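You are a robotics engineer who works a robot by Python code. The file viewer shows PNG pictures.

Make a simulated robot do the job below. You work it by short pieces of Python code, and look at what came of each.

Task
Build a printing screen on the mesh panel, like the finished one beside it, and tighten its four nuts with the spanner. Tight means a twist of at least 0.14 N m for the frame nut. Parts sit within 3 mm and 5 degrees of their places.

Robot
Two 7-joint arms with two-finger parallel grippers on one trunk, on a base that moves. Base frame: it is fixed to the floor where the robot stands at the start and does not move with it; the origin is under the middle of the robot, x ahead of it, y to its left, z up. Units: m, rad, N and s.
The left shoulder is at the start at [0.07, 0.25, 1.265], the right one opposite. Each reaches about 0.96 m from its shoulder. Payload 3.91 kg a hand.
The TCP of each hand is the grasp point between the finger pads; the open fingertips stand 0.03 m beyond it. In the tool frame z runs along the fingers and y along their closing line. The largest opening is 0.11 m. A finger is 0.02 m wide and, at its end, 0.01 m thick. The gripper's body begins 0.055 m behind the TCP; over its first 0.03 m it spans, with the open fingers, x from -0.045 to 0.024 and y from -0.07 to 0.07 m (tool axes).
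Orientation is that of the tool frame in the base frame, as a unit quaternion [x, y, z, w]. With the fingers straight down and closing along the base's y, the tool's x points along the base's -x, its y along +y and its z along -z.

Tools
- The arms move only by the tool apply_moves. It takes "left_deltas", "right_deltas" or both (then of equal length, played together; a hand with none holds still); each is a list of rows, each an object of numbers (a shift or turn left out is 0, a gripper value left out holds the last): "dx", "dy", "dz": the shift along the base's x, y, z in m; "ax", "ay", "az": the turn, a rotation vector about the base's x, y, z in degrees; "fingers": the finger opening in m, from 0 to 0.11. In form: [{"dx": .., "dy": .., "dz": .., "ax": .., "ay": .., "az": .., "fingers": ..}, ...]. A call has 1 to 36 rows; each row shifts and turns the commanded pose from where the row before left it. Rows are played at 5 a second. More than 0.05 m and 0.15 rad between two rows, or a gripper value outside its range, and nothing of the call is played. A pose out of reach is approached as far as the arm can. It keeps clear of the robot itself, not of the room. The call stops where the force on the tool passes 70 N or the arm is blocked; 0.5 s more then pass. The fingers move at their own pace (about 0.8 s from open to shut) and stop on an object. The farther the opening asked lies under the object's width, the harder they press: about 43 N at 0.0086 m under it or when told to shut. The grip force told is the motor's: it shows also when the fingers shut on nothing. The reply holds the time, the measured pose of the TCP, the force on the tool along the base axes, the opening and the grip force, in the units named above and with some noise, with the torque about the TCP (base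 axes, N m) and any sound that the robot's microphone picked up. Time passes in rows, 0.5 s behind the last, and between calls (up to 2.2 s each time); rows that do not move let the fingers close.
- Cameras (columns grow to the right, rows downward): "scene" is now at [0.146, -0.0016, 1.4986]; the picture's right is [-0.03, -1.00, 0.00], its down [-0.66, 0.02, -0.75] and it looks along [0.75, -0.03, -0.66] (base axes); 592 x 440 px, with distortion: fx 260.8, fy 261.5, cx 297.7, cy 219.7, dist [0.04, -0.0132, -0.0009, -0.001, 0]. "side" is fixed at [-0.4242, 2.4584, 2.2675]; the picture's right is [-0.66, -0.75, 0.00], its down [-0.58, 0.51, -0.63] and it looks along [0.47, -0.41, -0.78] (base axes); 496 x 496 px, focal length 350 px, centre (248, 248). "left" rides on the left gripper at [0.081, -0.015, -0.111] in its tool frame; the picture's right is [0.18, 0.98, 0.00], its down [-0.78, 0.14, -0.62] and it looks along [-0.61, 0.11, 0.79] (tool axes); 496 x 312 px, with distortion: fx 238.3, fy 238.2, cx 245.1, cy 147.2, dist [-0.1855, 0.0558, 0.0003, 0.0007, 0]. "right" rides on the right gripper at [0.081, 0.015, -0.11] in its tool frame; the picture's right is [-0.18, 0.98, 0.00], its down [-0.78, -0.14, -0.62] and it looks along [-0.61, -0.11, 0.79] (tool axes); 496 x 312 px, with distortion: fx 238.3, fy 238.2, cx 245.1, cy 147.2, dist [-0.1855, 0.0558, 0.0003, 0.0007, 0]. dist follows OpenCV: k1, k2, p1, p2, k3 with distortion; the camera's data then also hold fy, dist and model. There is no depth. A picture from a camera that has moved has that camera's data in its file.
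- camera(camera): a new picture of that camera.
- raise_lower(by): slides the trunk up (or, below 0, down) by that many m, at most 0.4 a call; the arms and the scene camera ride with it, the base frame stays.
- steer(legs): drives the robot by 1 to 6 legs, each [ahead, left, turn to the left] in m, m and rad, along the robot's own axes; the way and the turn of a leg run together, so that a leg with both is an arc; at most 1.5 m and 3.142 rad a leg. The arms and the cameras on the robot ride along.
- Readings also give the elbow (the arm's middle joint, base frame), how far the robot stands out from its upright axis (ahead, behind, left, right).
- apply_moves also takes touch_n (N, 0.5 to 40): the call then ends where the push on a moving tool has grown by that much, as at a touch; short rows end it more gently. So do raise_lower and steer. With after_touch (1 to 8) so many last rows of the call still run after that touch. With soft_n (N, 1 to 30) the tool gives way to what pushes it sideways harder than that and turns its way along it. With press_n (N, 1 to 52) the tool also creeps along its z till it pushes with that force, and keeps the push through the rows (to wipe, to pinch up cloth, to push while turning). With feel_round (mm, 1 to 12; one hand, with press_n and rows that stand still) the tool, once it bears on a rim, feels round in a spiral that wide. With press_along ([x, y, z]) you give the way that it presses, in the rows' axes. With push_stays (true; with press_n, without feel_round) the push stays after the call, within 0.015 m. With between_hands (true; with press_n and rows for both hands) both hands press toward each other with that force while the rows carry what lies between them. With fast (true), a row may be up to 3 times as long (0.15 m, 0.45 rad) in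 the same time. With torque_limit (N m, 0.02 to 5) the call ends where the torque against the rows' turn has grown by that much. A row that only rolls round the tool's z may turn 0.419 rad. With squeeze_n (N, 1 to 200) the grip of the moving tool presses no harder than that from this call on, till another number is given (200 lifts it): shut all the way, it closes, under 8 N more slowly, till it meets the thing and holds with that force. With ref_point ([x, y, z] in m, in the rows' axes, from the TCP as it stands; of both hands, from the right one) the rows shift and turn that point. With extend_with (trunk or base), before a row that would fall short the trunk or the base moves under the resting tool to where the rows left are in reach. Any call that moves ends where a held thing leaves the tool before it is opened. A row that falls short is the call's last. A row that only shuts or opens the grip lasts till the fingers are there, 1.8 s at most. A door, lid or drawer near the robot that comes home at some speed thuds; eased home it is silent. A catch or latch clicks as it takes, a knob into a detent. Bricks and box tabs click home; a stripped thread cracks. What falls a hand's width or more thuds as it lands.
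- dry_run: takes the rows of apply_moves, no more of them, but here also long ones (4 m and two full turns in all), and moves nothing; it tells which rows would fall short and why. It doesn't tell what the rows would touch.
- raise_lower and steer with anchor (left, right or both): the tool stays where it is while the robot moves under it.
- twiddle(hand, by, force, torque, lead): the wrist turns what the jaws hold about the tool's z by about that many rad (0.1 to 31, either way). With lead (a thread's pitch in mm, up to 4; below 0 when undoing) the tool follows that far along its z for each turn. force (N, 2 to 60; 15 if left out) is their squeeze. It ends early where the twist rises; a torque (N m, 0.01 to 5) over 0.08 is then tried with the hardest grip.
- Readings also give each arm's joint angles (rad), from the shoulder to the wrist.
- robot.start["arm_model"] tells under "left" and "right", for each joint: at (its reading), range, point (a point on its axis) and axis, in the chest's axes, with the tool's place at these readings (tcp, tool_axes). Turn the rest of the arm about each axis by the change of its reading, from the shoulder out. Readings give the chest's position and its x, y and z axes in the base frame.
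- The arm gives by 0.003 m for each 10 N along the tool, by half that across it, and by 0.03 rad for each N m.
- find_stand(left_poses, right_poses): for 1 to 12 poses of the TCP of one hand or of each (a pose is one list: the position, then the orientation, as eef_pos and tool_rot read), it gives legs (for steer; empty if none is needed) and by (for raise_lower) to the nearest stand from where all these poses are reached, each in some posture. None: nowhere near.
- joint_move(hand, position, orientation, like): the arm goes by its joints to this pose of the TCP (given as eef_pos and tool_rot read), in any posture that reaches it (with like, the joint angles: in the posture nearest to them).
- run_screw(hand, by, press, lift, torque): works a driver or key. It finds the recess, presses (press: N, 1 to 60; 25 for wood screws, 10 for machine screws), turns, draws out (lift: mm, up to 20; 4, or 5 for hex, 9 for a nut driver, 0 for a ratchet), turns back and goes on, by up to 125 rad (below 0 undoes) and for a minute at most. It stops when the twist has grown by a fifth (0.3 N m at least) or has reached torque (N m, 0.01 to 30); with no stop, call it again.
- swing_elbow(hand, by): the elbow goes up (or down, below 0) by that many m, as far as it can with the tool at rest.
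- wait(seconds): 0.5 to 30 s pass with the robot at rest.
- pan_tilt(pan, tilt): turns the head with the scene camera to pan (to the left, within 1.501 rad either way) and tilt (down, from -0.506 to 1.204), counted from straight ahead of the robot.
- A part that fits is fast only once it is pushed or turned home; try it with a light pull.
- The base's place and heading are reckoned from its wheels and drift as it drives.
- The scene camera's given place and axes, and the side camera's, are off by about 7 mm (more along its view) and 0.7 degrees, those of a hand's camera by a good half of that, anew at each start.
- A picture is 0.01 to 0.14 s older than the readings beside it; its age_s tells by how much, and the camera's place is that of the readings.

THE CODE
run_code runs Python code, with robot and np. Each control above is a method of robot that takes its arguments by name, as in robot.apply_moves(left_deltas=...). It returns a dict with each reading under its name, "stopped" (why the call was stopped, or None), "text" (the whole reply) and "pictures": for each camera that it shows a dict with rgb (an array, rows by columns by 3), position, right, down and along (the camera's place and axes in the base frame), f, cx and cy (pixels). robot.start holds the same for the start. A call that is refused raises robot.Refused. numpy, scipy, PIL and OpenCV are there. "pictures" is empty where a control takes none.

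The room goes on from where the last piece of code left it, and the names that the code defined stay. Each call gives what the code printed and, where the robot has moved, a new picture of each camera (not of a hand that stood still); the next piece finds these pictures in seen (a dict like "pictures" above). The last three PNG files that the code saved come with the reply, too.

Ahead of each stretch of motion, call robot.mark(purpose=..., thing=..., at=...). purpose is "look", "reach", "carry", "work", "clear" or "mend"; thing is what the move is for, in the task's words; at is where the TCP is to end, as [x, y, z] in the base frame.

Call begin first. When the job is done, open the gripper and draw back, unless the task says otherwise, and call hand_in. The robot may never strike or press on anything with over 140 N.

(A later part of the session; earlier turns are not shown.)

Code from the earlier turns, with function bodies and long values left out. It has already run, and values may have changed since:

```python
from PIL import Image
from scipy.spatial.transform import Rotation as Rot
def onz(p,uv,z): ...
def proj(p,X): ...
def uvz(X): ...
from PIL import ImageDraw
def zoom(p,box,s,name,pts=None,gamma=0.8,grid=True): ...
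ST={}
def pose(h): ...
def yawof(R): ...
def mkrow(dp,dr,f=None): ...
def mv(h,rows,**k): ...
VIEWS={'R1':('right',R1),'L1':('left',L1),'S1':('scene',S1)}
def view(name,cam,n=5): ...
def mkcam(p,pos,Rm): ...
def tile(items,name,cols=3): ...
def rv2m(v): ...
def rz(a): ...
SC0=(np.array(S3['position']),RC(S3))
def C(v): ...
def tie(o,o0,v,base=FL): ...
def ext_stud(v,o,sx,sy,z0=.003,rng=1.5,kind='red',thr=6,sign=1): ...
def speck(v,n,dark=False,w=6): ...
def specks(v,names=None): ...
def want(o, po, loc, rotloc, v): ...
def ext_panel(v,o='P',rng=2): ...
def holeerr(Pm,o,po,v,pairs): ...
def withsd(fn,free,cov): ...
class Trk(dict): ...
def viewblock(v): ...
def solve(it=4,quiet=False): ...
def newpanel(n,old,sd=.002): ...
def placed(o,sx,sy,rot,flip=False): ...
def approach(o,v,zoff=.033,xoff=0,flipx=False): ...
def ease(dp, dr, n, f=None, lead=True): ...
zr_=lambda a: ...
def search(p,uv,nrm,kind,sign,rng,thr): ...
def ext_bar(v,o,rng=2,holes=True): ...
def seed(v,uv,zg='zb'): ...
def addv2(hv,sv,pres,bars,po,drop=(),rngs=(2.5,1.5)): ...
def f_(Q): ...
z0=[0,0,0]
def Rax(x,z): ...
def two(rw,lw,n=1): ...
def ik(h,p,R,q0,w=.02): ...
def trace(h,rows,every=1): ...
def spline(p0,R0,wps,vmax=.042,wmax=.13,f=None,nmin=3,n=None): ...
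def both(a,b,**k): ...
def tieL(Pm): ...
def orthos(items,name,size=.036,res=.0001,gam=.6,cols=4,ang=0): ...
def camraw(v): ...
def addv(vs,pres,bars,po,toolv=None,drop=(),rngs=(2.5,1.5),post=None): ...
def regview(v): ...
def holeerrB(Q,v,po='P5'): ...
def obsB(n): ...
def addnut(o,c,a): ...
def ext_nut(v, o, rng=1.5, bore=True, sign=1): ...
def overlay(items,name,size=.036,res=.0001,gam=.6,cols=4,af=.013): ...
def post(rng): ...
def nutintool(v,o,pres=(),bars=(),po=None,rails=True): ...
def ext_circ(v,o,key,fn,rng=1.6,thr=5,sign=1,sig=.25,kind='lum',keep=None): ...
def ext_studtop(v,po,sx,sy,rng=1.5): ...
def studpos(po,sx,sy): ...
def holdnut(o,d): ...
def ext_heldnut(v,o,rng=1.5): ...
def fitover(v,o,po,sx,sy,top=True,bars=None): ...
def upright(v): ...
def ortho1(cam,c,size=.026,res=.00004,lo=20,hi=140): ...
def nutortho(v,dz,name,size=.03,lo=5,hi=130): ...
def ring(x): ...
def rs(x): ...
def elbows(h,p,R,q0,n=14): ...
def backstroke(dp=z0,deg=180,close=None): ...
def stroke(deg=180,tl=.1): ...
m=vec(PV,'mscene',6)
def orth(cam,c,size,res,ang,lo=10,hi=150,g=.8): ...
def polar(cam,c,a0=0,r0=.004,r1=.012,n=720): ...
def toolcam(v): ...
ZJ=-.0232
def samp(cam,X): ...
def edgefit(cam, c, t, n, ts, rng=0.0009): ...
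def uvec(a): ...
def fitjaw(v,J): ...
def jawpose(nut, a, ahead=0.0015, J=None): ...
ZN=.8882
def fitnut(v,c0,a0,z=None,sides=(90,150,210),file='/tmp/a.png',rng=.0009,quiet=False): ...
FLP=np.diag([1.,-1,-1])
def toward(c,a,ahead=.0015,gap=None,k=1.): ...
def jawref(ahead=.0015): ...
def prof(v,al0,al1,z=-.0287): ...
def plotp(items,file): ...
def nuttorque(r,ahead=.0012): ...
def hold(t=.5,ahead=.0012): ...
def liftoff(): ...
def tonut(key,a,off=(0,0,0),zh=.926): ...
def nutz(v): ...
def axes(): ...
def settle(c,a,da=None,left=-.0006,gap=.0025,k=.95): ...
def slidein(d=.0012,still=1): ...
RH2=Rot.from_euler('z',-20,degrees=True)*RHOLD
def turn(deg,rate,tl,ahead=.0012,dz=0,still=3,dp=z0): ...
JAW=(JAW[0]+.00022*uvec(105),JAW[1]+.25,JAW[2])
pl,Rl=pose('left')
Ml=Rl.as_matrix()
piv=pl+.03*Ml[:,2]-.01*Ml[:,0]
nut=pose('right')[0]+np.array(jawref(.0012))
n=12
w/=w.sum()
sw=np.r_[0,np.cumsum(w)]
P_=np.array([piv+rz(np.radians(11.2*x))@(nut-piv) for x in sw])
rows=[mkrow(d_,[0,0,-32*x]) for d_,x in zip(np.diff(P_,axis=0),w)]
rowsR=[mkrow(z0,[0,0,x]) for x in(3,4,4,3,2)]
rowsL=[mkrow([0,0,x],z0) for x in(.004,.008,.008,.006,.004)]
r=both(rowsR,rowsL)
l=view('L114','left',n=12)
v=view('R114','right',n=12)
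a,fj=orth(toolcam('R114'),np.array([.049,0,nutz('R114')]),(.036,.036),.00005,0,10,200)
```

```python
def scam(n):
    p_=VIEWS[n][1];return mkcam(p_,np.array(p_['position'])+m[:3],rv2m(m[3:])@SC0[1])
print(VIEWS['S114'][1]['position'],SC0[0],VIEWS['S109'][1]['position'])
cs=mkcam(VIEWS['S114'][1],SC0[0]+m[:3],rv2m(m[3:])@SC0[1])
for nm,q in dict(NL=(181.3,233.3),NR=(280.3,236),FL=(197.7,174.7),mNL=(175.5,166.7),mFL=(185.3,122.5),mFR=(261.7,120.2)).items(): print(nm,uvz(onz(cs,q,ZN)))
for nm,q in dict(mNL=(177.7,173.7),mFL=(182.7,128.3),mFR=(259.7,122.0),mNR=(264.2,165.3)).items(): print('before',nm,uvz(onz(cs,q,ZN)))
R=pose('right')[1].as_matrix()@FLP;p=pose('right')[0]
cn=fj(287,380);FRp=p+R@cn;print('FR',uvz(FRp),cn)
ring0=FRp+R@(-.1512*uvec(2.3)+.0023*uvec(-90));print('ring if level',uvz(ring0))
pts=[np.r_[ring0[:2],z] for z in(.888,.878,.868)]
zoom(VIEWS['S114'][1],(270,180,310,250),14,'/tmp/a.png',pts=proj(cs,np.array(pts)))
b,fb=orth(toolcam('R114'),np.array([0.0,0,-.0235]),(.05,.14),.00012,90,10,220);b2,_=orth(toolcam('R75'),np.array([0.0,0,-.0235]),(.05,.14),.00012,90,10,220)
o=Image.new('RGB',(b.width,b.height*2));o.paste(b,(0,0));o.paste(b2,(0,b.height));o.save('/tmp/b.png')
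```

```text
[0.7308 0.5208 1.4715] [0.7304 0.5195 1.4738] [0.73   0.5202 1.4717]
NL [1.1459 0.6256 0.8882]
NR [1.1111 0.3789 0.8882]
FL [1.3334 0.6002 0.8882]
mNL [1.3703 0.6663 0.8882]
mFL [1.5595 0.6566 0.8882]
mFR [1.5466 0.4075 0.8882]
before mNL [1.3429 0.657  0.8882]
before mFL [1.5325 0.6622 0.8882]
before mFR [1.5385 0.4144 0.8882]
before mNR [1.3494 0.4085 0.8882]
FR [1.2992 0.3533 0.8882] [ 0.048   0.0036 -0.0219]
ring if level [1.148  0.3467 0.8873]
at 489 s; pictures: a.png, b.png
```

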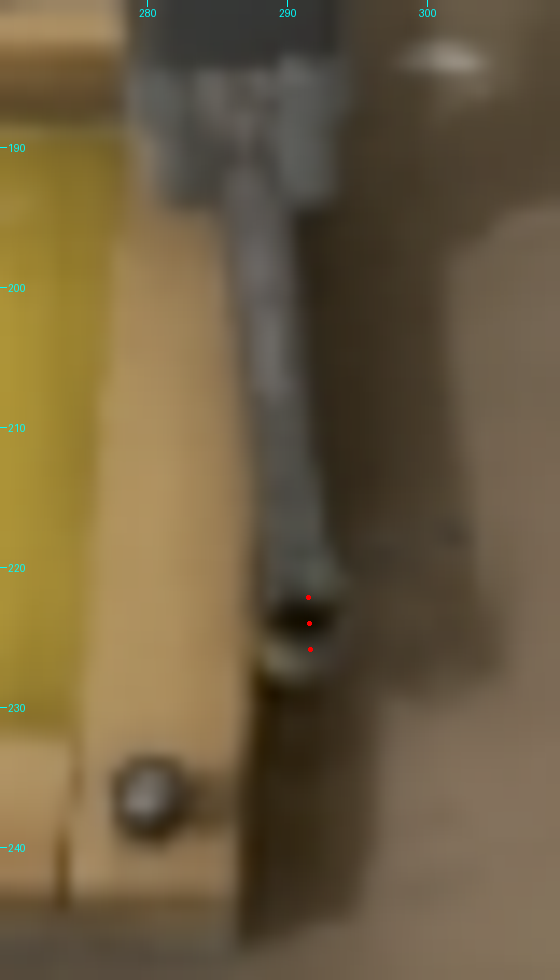

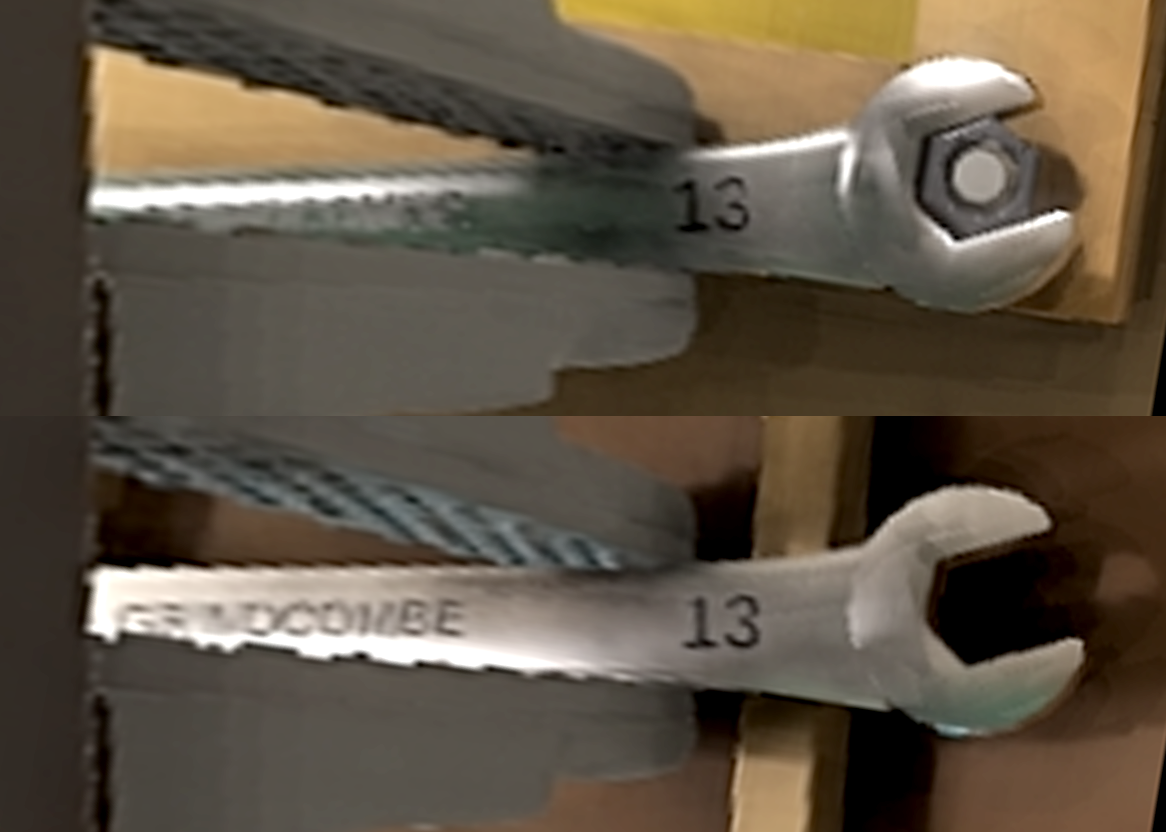

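```python
ps=view('S115','scene');pr=view('R115','right');pl=view('L115','left')
zoom(ps,(150,60,480,330),4,'/tmp/a.png')
zoom(pr,(0,0,496,312),3,'/tmp/b.png')
zoom(pl,(0,0,496,312),3,'/tmp/c.png')
print({k:ST[k] for k in ST if 'left' in k or 'right' in k})
```

```text
{'left_eef_pos': [1.0342, 0.8124, 0.9269], 'left_tool_rot': [-0.6, 0.702, -0.249, -0.292], 'right_eef_pos': [1.1612, 0.5825, 0.9098], 'right_tool_rot': [0.996, 0.09, 0.003, -0.001], 'left_width': 0.0, 'right_width': 0.0138, 'left_contact_force': [0.5, -0.1, -0.2], 'left_torque': [-0.02, 0.01, 0.03], 'left_grip_force': 33.3, 'left_joint angles': [1.114, 1.082, -1.525, 1.838, 2.08, -1.04, 1.693], 'left_elbow': [0.752, 1.1326, 1.1729], 'right_contact_force': [0.2, -2.7, 0.4], 'right_torque': [-0.08, 0.08, 0.2], 'right_grip_force': 43.1, 'right_joint angles': [1.244, 0.349, -1.56, 1.614, -1.888, 1.48, 1.269], 'right_elbow': [1.0947, 0.2171, 1.1397], "right joints allow a turn about the tool's z of": [2.094, -4.189], 'trunk travel left (down, up)': [-0.698, 0.242], 'left_mean force': [-0.26, 0.08, 3.71], 'right_mean force': [-0.05, 0.02, -0.54], 'stopped in row 5 (right hand)': "the force on the tool changed by as much as was asked; the commanded pose now lies on the row's line, as far along as the tool got", 'stopped in row 12 (right hand)': "the force on the tool changed by as much as was asked; the commanded pose now lies on the row's line, as far along as the tool got", 'stopped in row 28 (right hand)': "the force on the tool changed by as much as was asked; the commanded pose now lies on the row's line, as far along as the tool got", "left joints allow a turn about the tool's z of": [4.712, -1.396], 'stopped in row 6 (left hand)': "the force on the tool changed by as much as was asked; the commanded pose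 now lies on the row's line, as far along as the tool got", 'left_still pressing with': 6, 'right_still pressing with': 2, 'stopped in row 7 (right hand)': 'the torque grew by the amount asked; the commanded pose is now the measured one', 'stopped in row 4 (right hand)': 'the torque grew by the amount asked; the commanded pose is now the measured one'}
at 489 s; pictures: a.png, b.png, c.png
```

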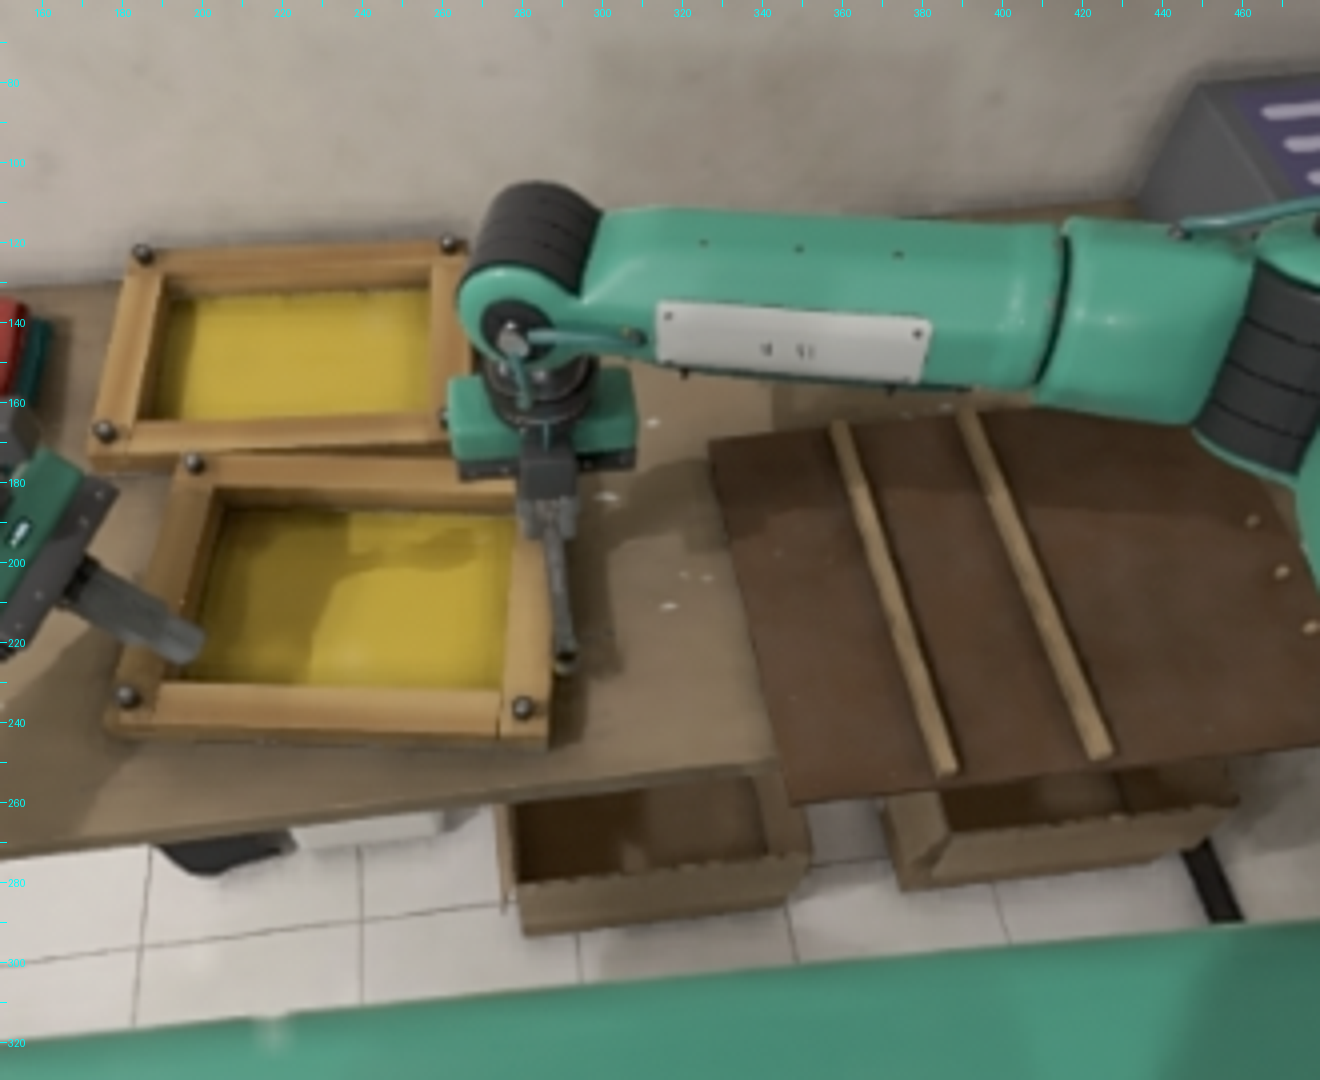

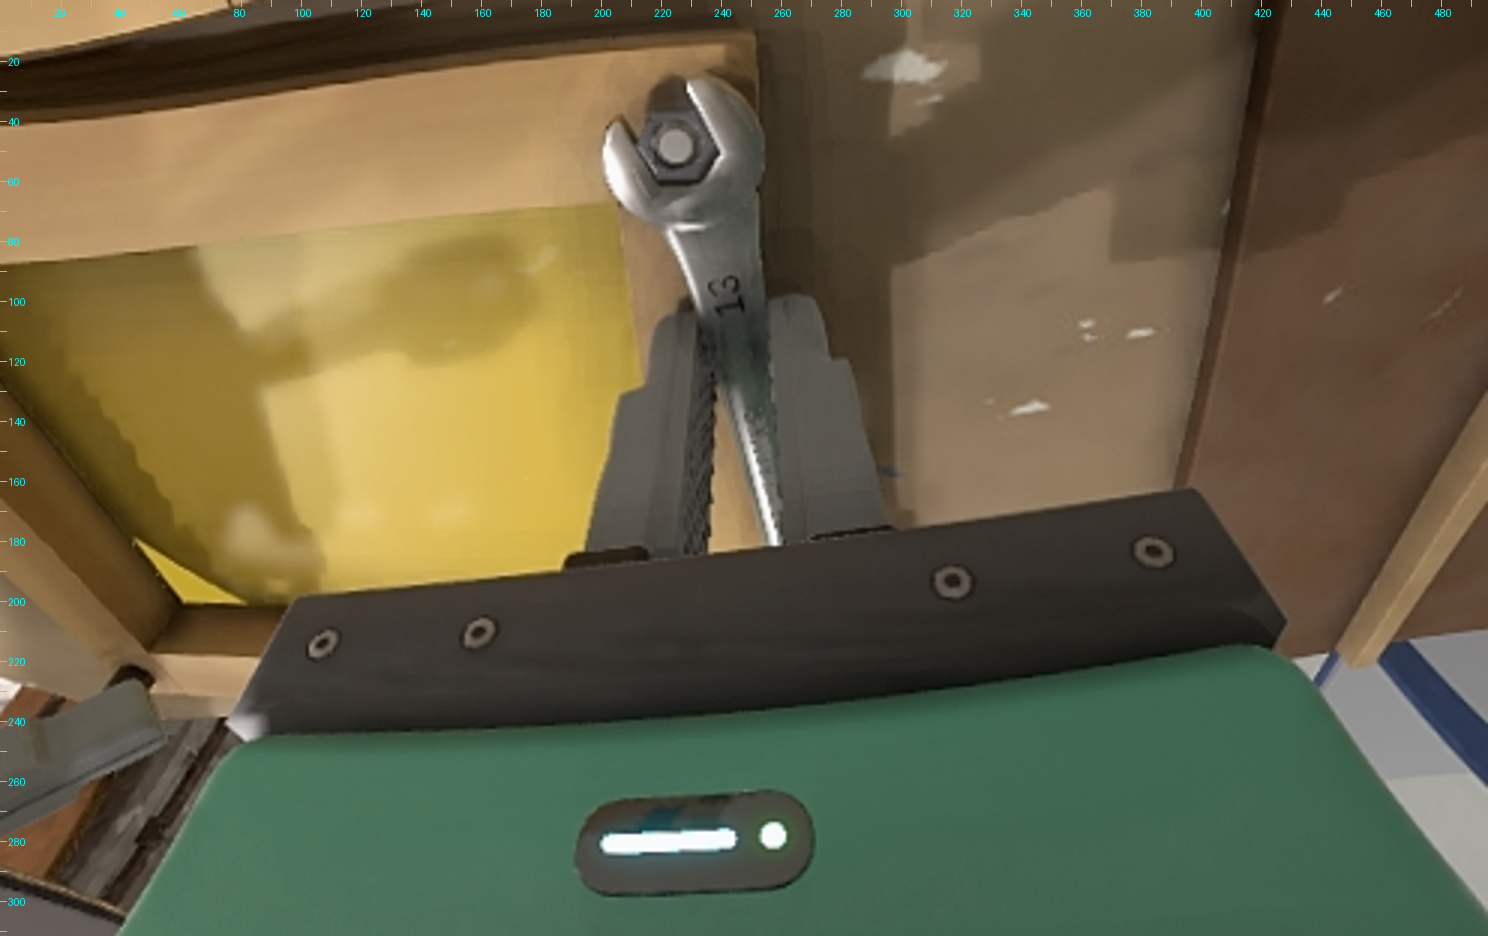

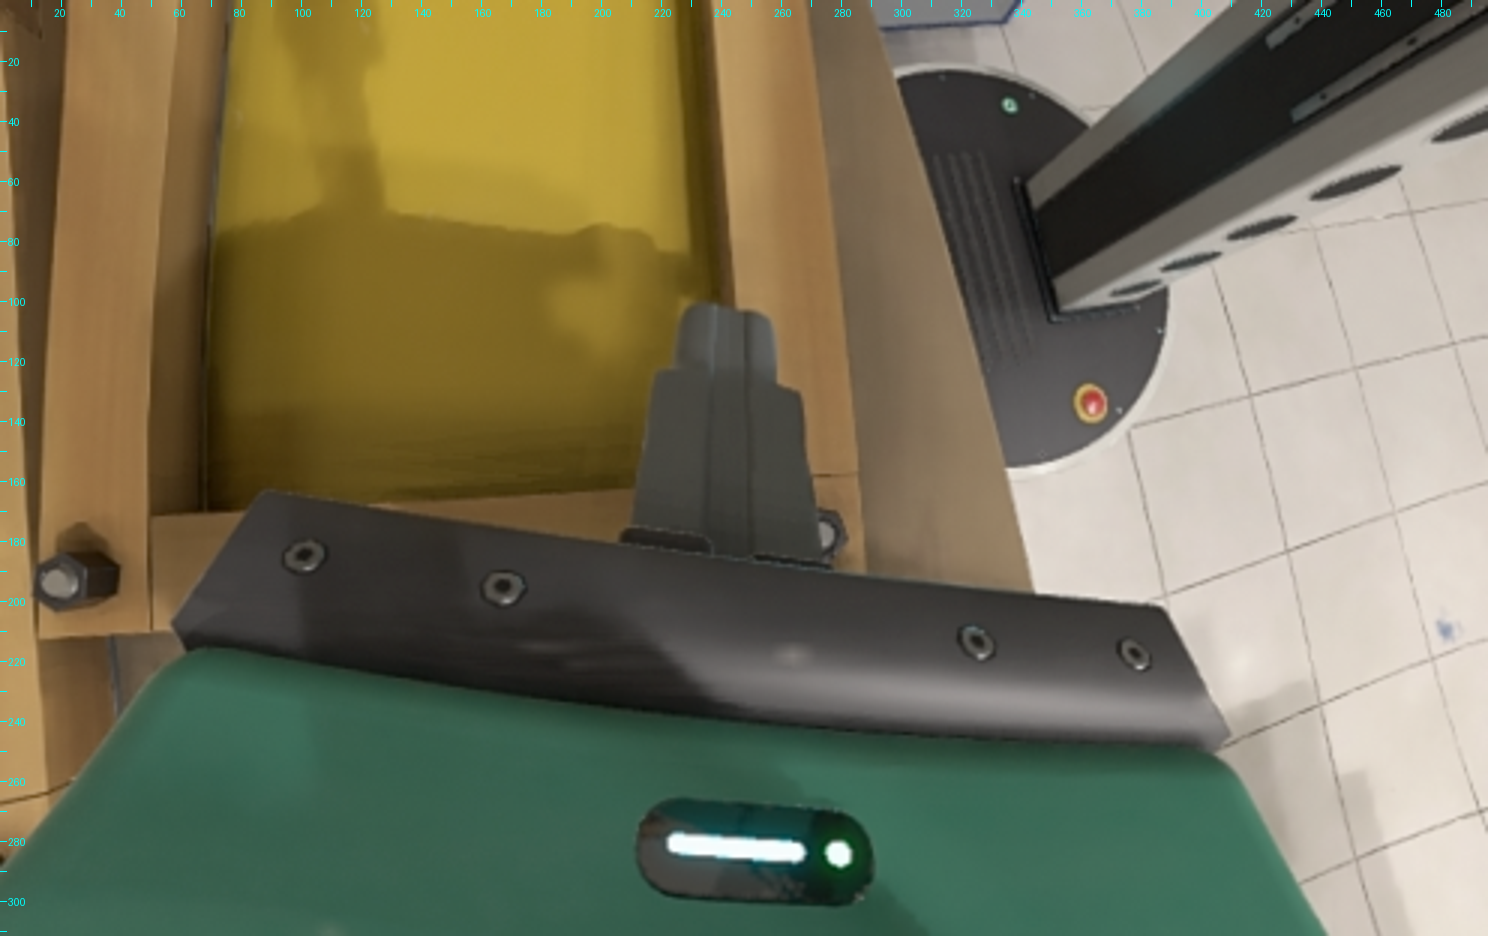

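```python
cl=camraw('L115');cr=camraw('R115')
for nm,uv_,z in [('FL',(19.5,193.5),.8892),('NL',(273,178),.8892),('in0',(238,0),.8768),('in1',(244.5,100),.8768),('out0',(269.5,0),.8768),('out1',(287,185),.8768),('farin0',(58,0),.8768),('farin1',(50,170),.8768),('farout0',(22,0),.8768),('farout1',(13,205),.8768)]:
    X=onz(cl,np.array(uv_,float),z);print(nm,X.round(4),uvz(X).round(4))
X=onz(cr,np.array([224,48.5]),.8892);print('FR',X.round(4),uvz(X).round(4))
for s in [(-1,-1),(-1,1),(1,1),(1,-1)]: print(s,studpos('P',*s).round(4),uvz(studpos('P',*s)).round(4))
J2=fitjaw('R115',(JAW[0],17.5,JAW[2]))
c,a=fitnut('R115',np.array([.048,.0036,0]),17,sides=(90,150,210))
print(c,a)
```

```text
FL [1.1937 0.8444 0.8892] [1.3328 0.6011 0.8892]
NL [1.005  0.8351 0.8892] [1.1459 0.6279 0.8892]
in0 [1.0268 0.6743 0.8768] [1.1366 0.466  0.8768]
in1 [1.0231 0.7717 0.8768] [1.1516 0.5623 0.8768]
out0 [0.9971 0.6714 0.8768] [1.1068 0.4688 0.8768]
out1 [0.9904 0.8413 0.8768] [1.1328 0.6369 0.8768]
farin0 [1.1893 0.6762 0.8768] [1.2965 0.4368 0.8768]
farin1 [1.1796 0.827  0.8768] [1.3158 0.5867 0.8768]
farout0 [1.2182 0.6784 0.8768] [1.3252 0.4335 0.8768]
farout1 [1.2085 0.8542 0.8768] [1.3492 0.6079 0.8768]
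FR [1.208  0.595  0.8892] [1.2993 0.3535 0.8892]
(-1, -1) [1.2036 0.582  0.8876] [1.2925 0.3417 0.8876]
(-1, 1) [1.0176 0.5438 0.8876] [1.1027 0.3396 0.8876]
(1, 1) [0.9673 0.7885 0.8876] [1.1    0.5894 0.8876]
(1, -1) [1.1532 0.8267 0.8876] [1.2898 0.5915 0.8876]
jaw [ 47.85   3.44 -23.2 ] ang 18.84 w 13.20 sl [ 2.9 -0.2] rms [0.06 0.04] [11. 16.]
R115 nut ahead -0.06 left -0.10 ang 3.88 dr 0.21 rms 0.27 n 27 gap -6.8
[ 0.048   0.0027 -0.0219] 19.117308861763334
at 489 s; pictures: a.png
```

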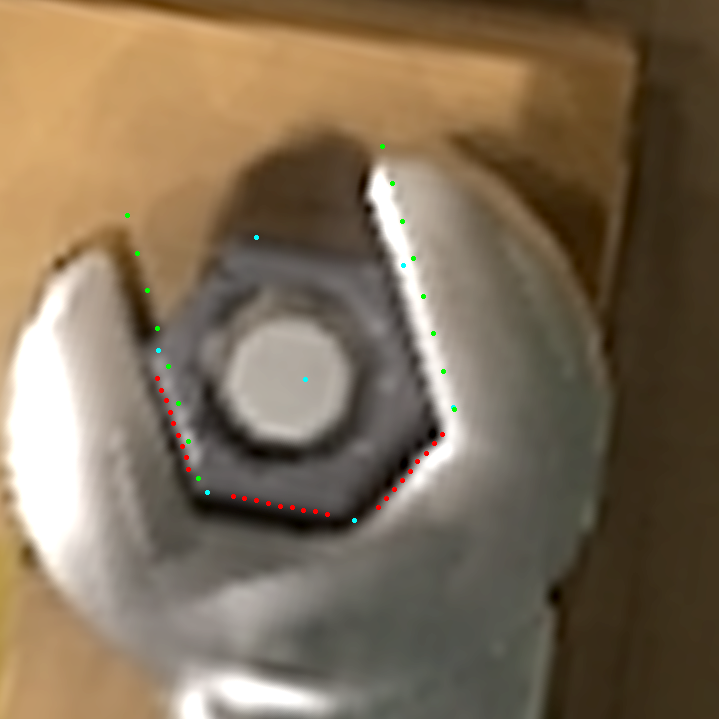

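```python
def tiltR(head,tilt):
    # fingers point down and toward heading 'head', tilted from the vertical by 'tilt'
    h=uvec(head);t=np.radians(tilt);z=h*np.sin(t)+np.array([0,0,-1.])*np.cos(t);x=h*np.cos(t)+np.array([0,0,1.])*np.sin(t)
    return Rot.from_matrix(np.c_[x,np.cross(z,x),z])
print((tiltR(261,45)*RH2.inv()).magnitude())
RG=tiltR(272.8,27);PG=np.array([1.0086,.755,.8915])
pL,RL=pose('left');rv=(RG*RL.inv()).as_rotvec()
rowsL=spline(pL,RL,[(PG+[0,.006,.034],rv*.9),(PG+[0,.001,.015],rv),(PG,rv)],n=14,f=.056)
trace('left',rowsL,3)
# frame move
cur=np.array([[1.005,.8351],[1.1937,.8444],[1.208,.595],[1.0182,.5855]]);org=np.array([studpos('P',*s)[:2] for s in[(1,1),(1,-1),(-1,-1),(-1,1)]])
a_,b_=cur-cur.mean(0),org-org.mean(0);dth=np.arctan2((a_[:,0]*b_[:,1]-a_[:,1]*b_[:,0]).sum(),(a_*b_).sum());print(np.degrees(dth),cur.mean(0),org.mean(0))
def fm(X,s=1.): X=np.array(X,float);c=np.r_[cur.mean(0),0];return rz(dth*s)@(X-c)+c+s*np.r_[org.mean(0)-cur.mean(0),0]
print(fm(PG),fm([1.208,.595,.888]))
d=robot.dry_run(left_deltas=rowsL+[mkrow(fm(PG)-PG,[0,0,np.degrees(dth)])]);print(d['text'][-400:])
Jn=(np.array([.0475,.0034,ZJ]),17.3,JAW[2])
ph,yh=jawpose(fm([1.208,.595,0]),29.8+np.degrees(dth)+120,ahead=.0018,J=Jn);ph[2]=.928;print(ph,yh)
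pR,RR=pose('right')
rowsR=spline(pR+[0,0,.013],RR,[(ph,np.radians([0,0,yh-yawof(RR)]))]);print(len(rowsR))
trace('right',[mkrow([0,0,.013],z0)]+rowsR,3)
```

```text
3.815760786470701e-16
left 0 [ 1.12  1.07 -1.53  1.84  2.06 -1.03  1.72] err 0.000 elbow [0.96 0.97 1.18]
left 3 [ 1.15  1.08 -1.58  1.95  1.88 -0.96  1.95] err 0.000 elbow [0.96 0.97 1.18]
left 6 [ 1.18  1.06 -1.62  2.03  1.72 -0.93  2.17] err 0.000 elbow [0.97 0.96 1.19]
left 9 [ 1.21  1.04 -1.64  2.08  1.58 -0.94  2.35] err 0.000 elbow [0.97 0.96 1.19]
left 12 [ 1.17  1.   -1.67  2.06  1.48 -0.92  2.43] err 0.000 elbow [0.98 0.95 1.17]
left 13 [ 1.17  0.99 -1.68  2.05  1.47 -0.91  2.43] err 0.000 elbow [0.98 0.95 1.17]
8.58454796210776 [1.1062 0.715 ] [1.0854 0.6853]
[0.9829 0.7102 0.8915] [1.204  0.5818 0.888 ]
every row is in reach
[1.2448 0.5539 0.928 ] -38.91545203789224
19
right 0 [ 1.25  0.34 -1.55  1.61 -1.88  1.49  1.27] err 0.000 elbow [1.12 0.01 1.15]
right 3 [ 1.28  0.35 -1.57  1.58 -1.85  1.47  0.93] err 0.000 elbow [1.12 0.   1.16]
right 6 [ 1.3   0.35 -1.6   1.55 -1.82  1.44  0.51] err 0.000 elbow [1.12 0.   1.16]
right 9 [ 1.33  0.36 -1.62  1.51 -1.79  1.42  0.09] err 0.000 elbow [1.12 0.   1.17]
right 12 [ 1.35  0.36 -1.64  1.48 -1.77  1.41 -0.32] err 0.000 elbow [1.12 0.   1.18]
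right 15 [ 1.36  0.36 -1.65  1.44 -1.74  1.39 -0.74] err 0.000 elbow [1.13 0.   1.18]
right 18 [ 1.38  0.35 -1.66  1.39 -1.72  1.38 -1.16] err 0.000 elbow [1.13 0.   1.19]
right 19 [ 1.38  0.35 -1.66  1.39 -1.72  1.38 -1.23] err 0.000 elbow [1.13 0.   1.19]
at 489 s; pictures: scene, side
```

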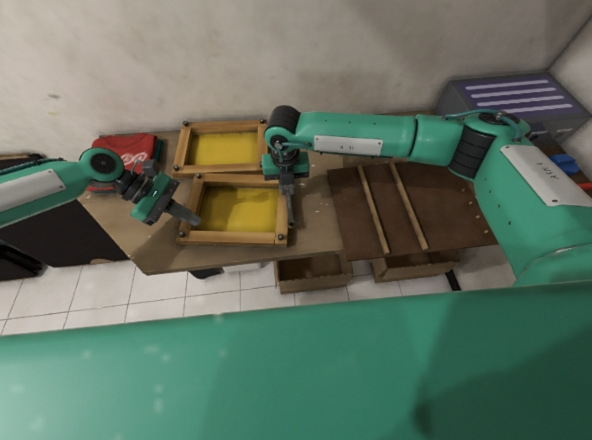

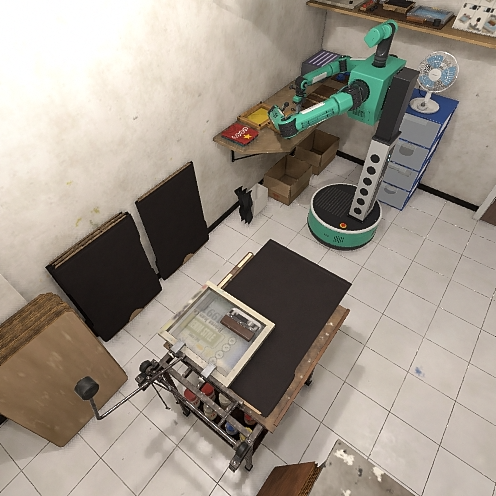

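```python
robot.mark(purpose='mend',thing='spanner',at=[float(x) for x in pose('right')[0]+[0,0,.016]])
r=mv('right',[mkrow(z0,[0,0,2.2]),mkrow(z0,[0,0,2.]),mkrow([0,0,.003],z0),mkrow([0,0,.005],z0),mkrow([0,0,.008],z0)],ref_point=jawref(0.));nuttorque(r)
pr=view('R116','right');ps=view('S116','scene')
zoom(ps,(160,110,340,260),6,'/tmp/b.png')
J2=fitjaw('R116',(np.array([.0478,.0033,ZJ]),17,JAW[2]));J2=fitjaw('R116',J2)
c,a=fitnut('R116',np.array([.048,.0036,0]),15,sides=(90,150))
```

```text
right t 490.5 pos [1.1614 0.5808 0.927 ] yaw -165.75 z [ 0.0037  0.0025 -1.    ] F [-0.2, -0.3, -0.6] T [0.01, 0.02, 0.0] w 0.0137 g 43.6 j [1.269, 0.358, -1.552, 1.634, -1.864, 1.497, 1.21] elb [1.0976, 0.2143, 1.1506] STOP None
["right joints allow a turn about the tool's z of: [2.094, -4.189]"]
  yaw -165.75 nut twist 0.011 (with mean force 0.011) [-0.2 -0.3 -0.6] [-0.2 -0.3 -0.6] [0.01 0.02 0.  ]
jaw [ 47.95   2.8  -23.2 ] ang 16.52 w 12.66 sl [ 0. -1.] rms [0.   0.04] [16. 16.]
jaw [ 48.     2.65 -23.2 ] ang 16.34 w 12.34 sl [ 0.1 -0.5] rms [0.03 0.04] [16. 16.]
R116 nut ahead -0.22 left -0.62 ang 0.68 dr -0.00 rms 0.04 n 15 gap 10.3
at 491 s; pictures: scene, right, side, b.png, a.png
```

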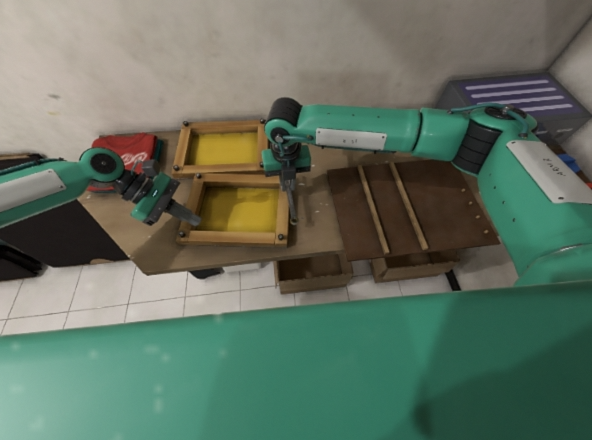

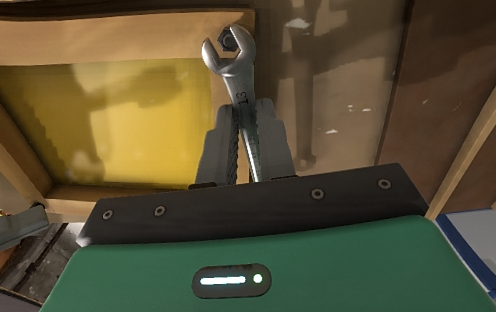

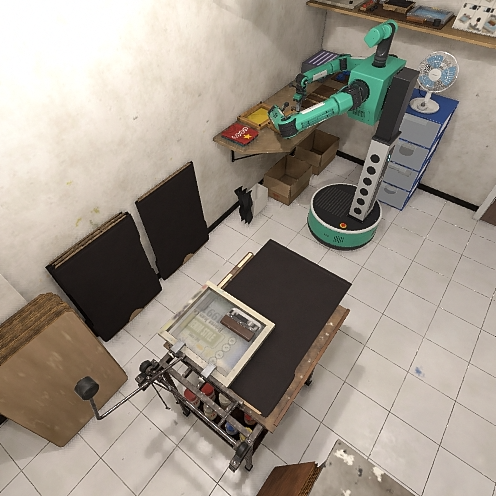

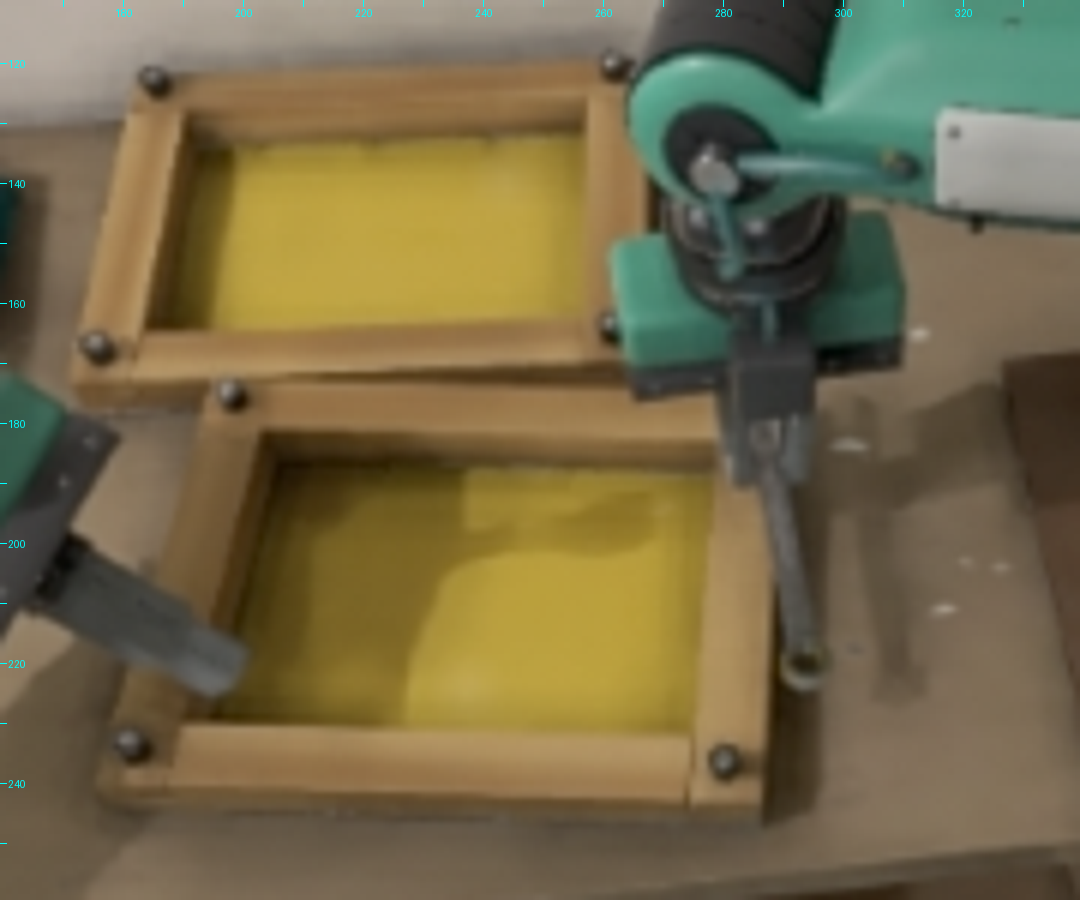

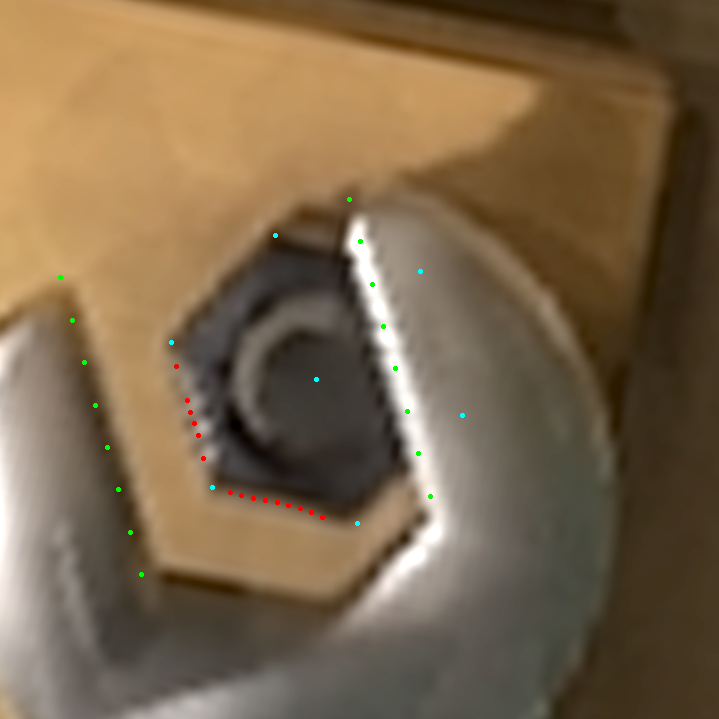

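```python
for k,(h,p) in VIEWS.items():
    if h=='right' and int(k[1:].split('_')[0] if k[1:].isdigit() else 0)>=98:
        st=p['st'];print(k,st['time'],st['right_eef_pos'],'%.1f'%yawof(Rot.from_quat(st['right_tool_rot'])),st['right_width'])
```

```text
R98 452.1 [0.975, 0.7514, 0.9162] -93.4 0.0135
R99 453.8 [0.9751, 0.7515, 0.9161] -93.5 0.0135
R100 455.9 [0.9753, 0.7517, 0.9109] -93.4 0.0135
R101 458.9 [0.9467, 0.7593, 0.9115] -128.3 0.0135
R102 461.8 [0.9296, 0.7822, 0.9118] -163.4 0.0135
R103 464.7 [0.9268, 0.8003, 0.9111] -183.6 0.0135
R104 466.8 [0.9279, 0.8059, 0.9113] -191.7 0.0135
R105 470.3 [0.9301, 0.819, 0.9105] -205.7 0.0135
R106 473.8 [0.9315, 0.8233, 0.9113] -209.9 0.0135
R108 475.4 [0.9331, 0.8259, 0.9104] -215.3 0.0135
R109 480.7 [1.1244, 0.5245, 0.9284] -154.0 0.0135
R110 481.7 [1.1206, 0.5256, 0.9195] -153.7 0.0135
R111 483.9 [1.1228, 0.5264, 0.9149] -153.3 0.0135
R112 484.8 [1.1229, 0.5253, 0.9104] -153.3 0.0135
R113 487.8 [1.1612, 0.5822, 0.9099] -183.4 0.0185
R114 489.3 [1.1612, 0.5825, 0.9098] -169.7 0.0138
R115 489.3 [1.1612, 0.5825, 0.9098] -169.7 0.0138
R116 490.5 [1.1614, 0.5808, 0.927] -165.7 0.0137
at 491 s; pictures: none, as the robot has not moved
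```

```python
ims=[]
for v in ['R109','R116']:
    cam=toolcam(v);cc=np.array([.044,.002,ZJ]);im,f=orth(cam,cc,(.044,.044),.00006,0,10,220);d=ImageDraw.Draw(im);m_=im.width/2
    jc,ja,jw_=JAW
    for s_ in(1,-1):
        for tt in np.linspace(-.00375,.01,8):
            X=jc+s_*jw_/2*uvec(ja+90)+tt*uvec(ja);x_=m_-(X[1]-cc[1])/.00006;y_=m_-(X[0]-cc[0])/.00006;d.ellipse([x_-2,y_-2,x_+2,y_+2],fill='lime')
    for k in range(-20,21,5):
        d.line([m_-k/.06,0,m_-k/.06,8],fill='cyan');d.line([0,m_-k/.06,8,m_-k/.06],fill='cyan')
    ims.append(im)
o=Image.new('RGB',(ims[0].width*2,ims[0].height));o.paste(ims[0],(0,0));o.paste(ims[1],(ims[0].width,0));o.save('/tmp/a.png')
tile([(VIEWS[v][1],(180,10,300,190),5) for v in['R109','R116']],'/tmp/b.png',2)
print(fitjaw('R109',JAW))
```

```text
jaw [ 48.2    2.25 -23.2 ] ang 15.58 w 12.67 sl [-0.   0.7] rms [0.   0.05] [15. 16.]
(array([ 0.0482,  0.0022, -0.0232]), np.float64(15.578437243508331), np.float64(0.0126671875))
at 491 s; pictures: a.png, t.png, b.png
```

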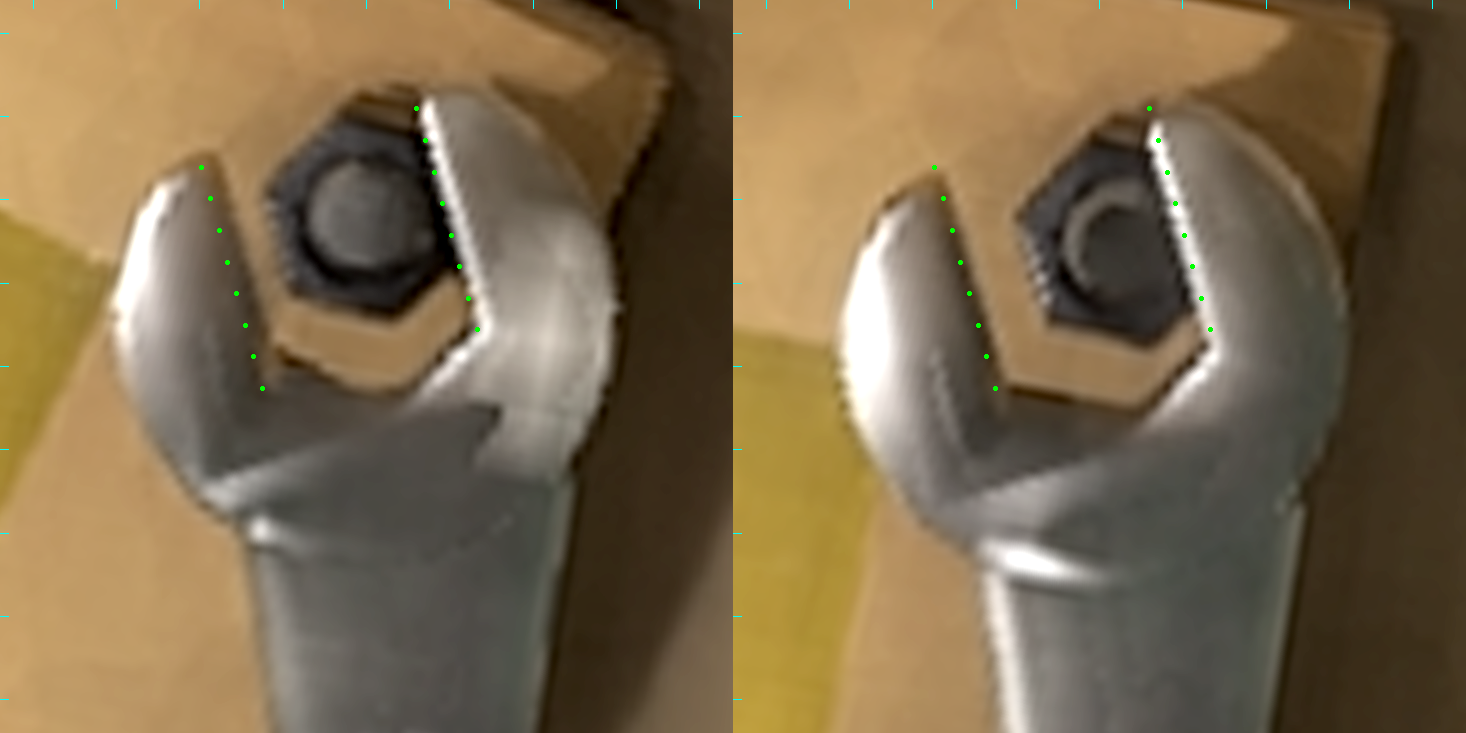

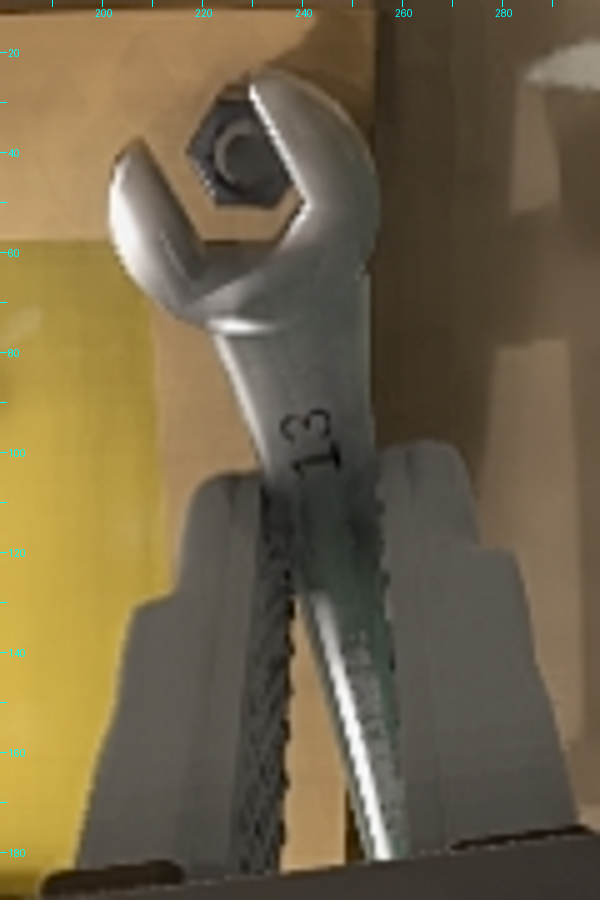

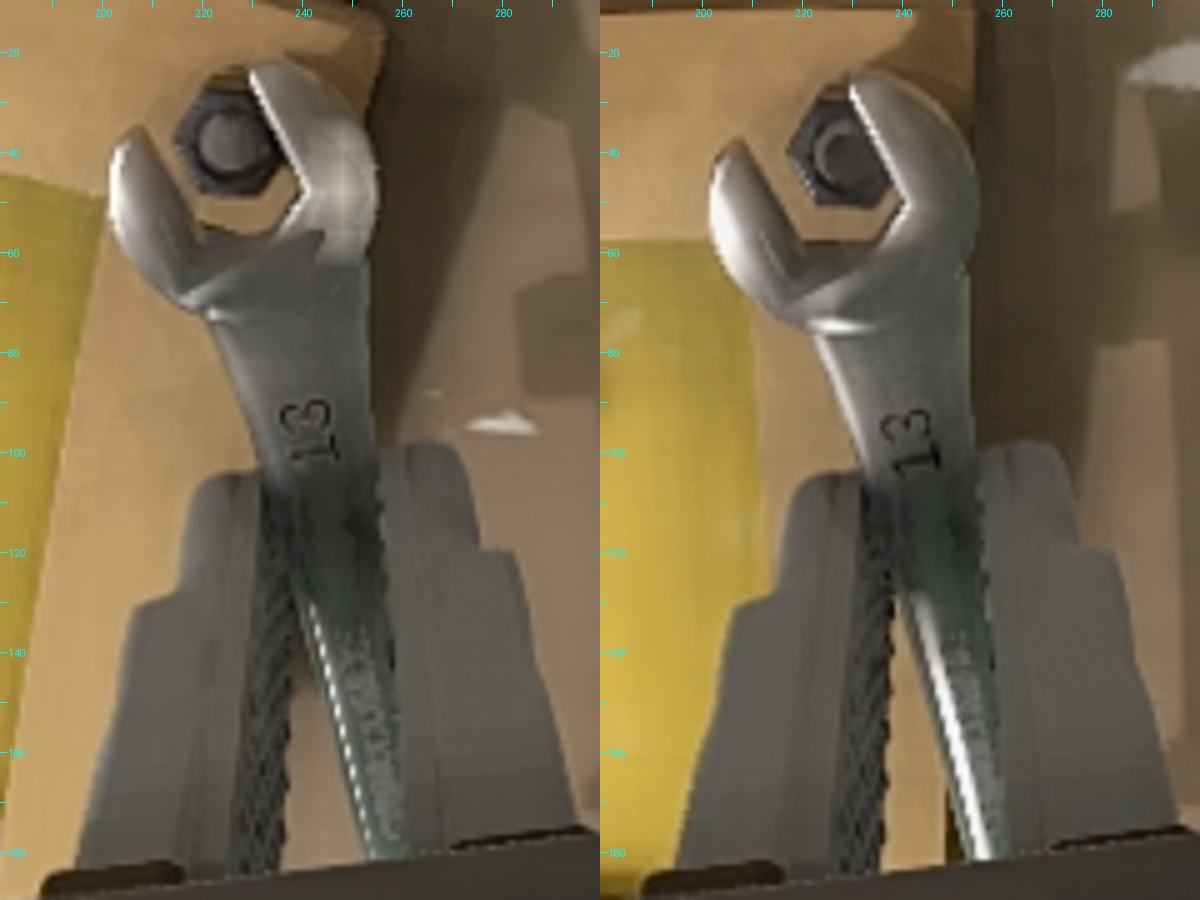

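```python
JAW=(np.array([.0468,.0030,ZJ]),15.7,JAW[2])
ph,yh=jawpose(fm([1.208,.595,0]),30.2+np.degrees(dth)+120,ahead=.0018);ph[2]=.928;print(ph,yh)
pR,RR=pose('right');nutnow=pR+RR.as_matrix()@FLP@np.array([.048,.002,0]);nutto=fm([1.208,.595,.928])
n=17;w=np.ones(n);w[0]=w[-1]=.5;s=np.r_[0,np.cumsum(w)]/w.sum()
dy=yh-yawof(RR);off=pR-nutnow;offe=rz(np.radians(-dy))@(ph-nutto)
Pp=[nutnow+(nutto-nutnow)*x+rz(np.radians(dy*x))@(off+(offe-off)*x) for x in s]
rowsR=[mkrow(Pp[i+1]-Pp[i],[0,0,dy*(s[i+1]-s[i])]) for i in range(n)]
pL,RL=pose('left');rv=(RG*RL.inv()).as_rotvec()
rowsL=spline(pL,RL,[(PG+[0,.006,.034],rv*.9),(PG+[0,.001,.015],rv),(PG,rv)],n=n,f=.056);print(len(rowsL))
robot.mark(purpose='mend',thing='printing screen',at=[float(x) for x in PG])
r=both(rowsR,rowsL)
pl=view('L117','left');ps=view('S117','scene')
zoom(ps,(160,110,380,270),6,'/tmp/b.png');zoom(pl,(0,0,496,312),3,'/tmp/c.png')
```

```text
[1.2449 0.5554 0.928 ] -36.91545203789224
17
right t 494.4 pos [1.2471 0.554  0.9275] yaw -36.58 z [-0.0025 -0.0013 -1.    ] F [-0.1, -0.4, -0.6] T [0.01, 0.02, -0.01] w 0.0137 g 43.1 j [1.375, 0.36, -1.662, 1.401, -1.73, 1.382, -1.264] elb [1.1044, 0.216, 1.1901] STOP None
["left joints allow a turn about the tool's z of: [5.411, -0.524]", "right joints allow a turn about the tool's z of: [4.363, -1.745]"]
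left t 494.4 pos [1.0103 0.7528 0.8911] yaw -267.53 z [ 0.0233 -0.4509 -0.8923] F [-0.3, -0.8, -0.3] T [0.02, 0.01, -0.01] w 0.056 g 0.0 j [1.162, 0.991, -1.677, 2.063, 1.447, -0.906, 2.443] elb [0.7837, 1.1183, 1.1738] STOP None
["left joints allow a turn about the tool's z of: [5.411, -0.524]", "right joints allow a turn about the tool's z of: [4.363, -1.745]"]
at 494 s; pictures: scene, right, left, side, b.png, c.png
```

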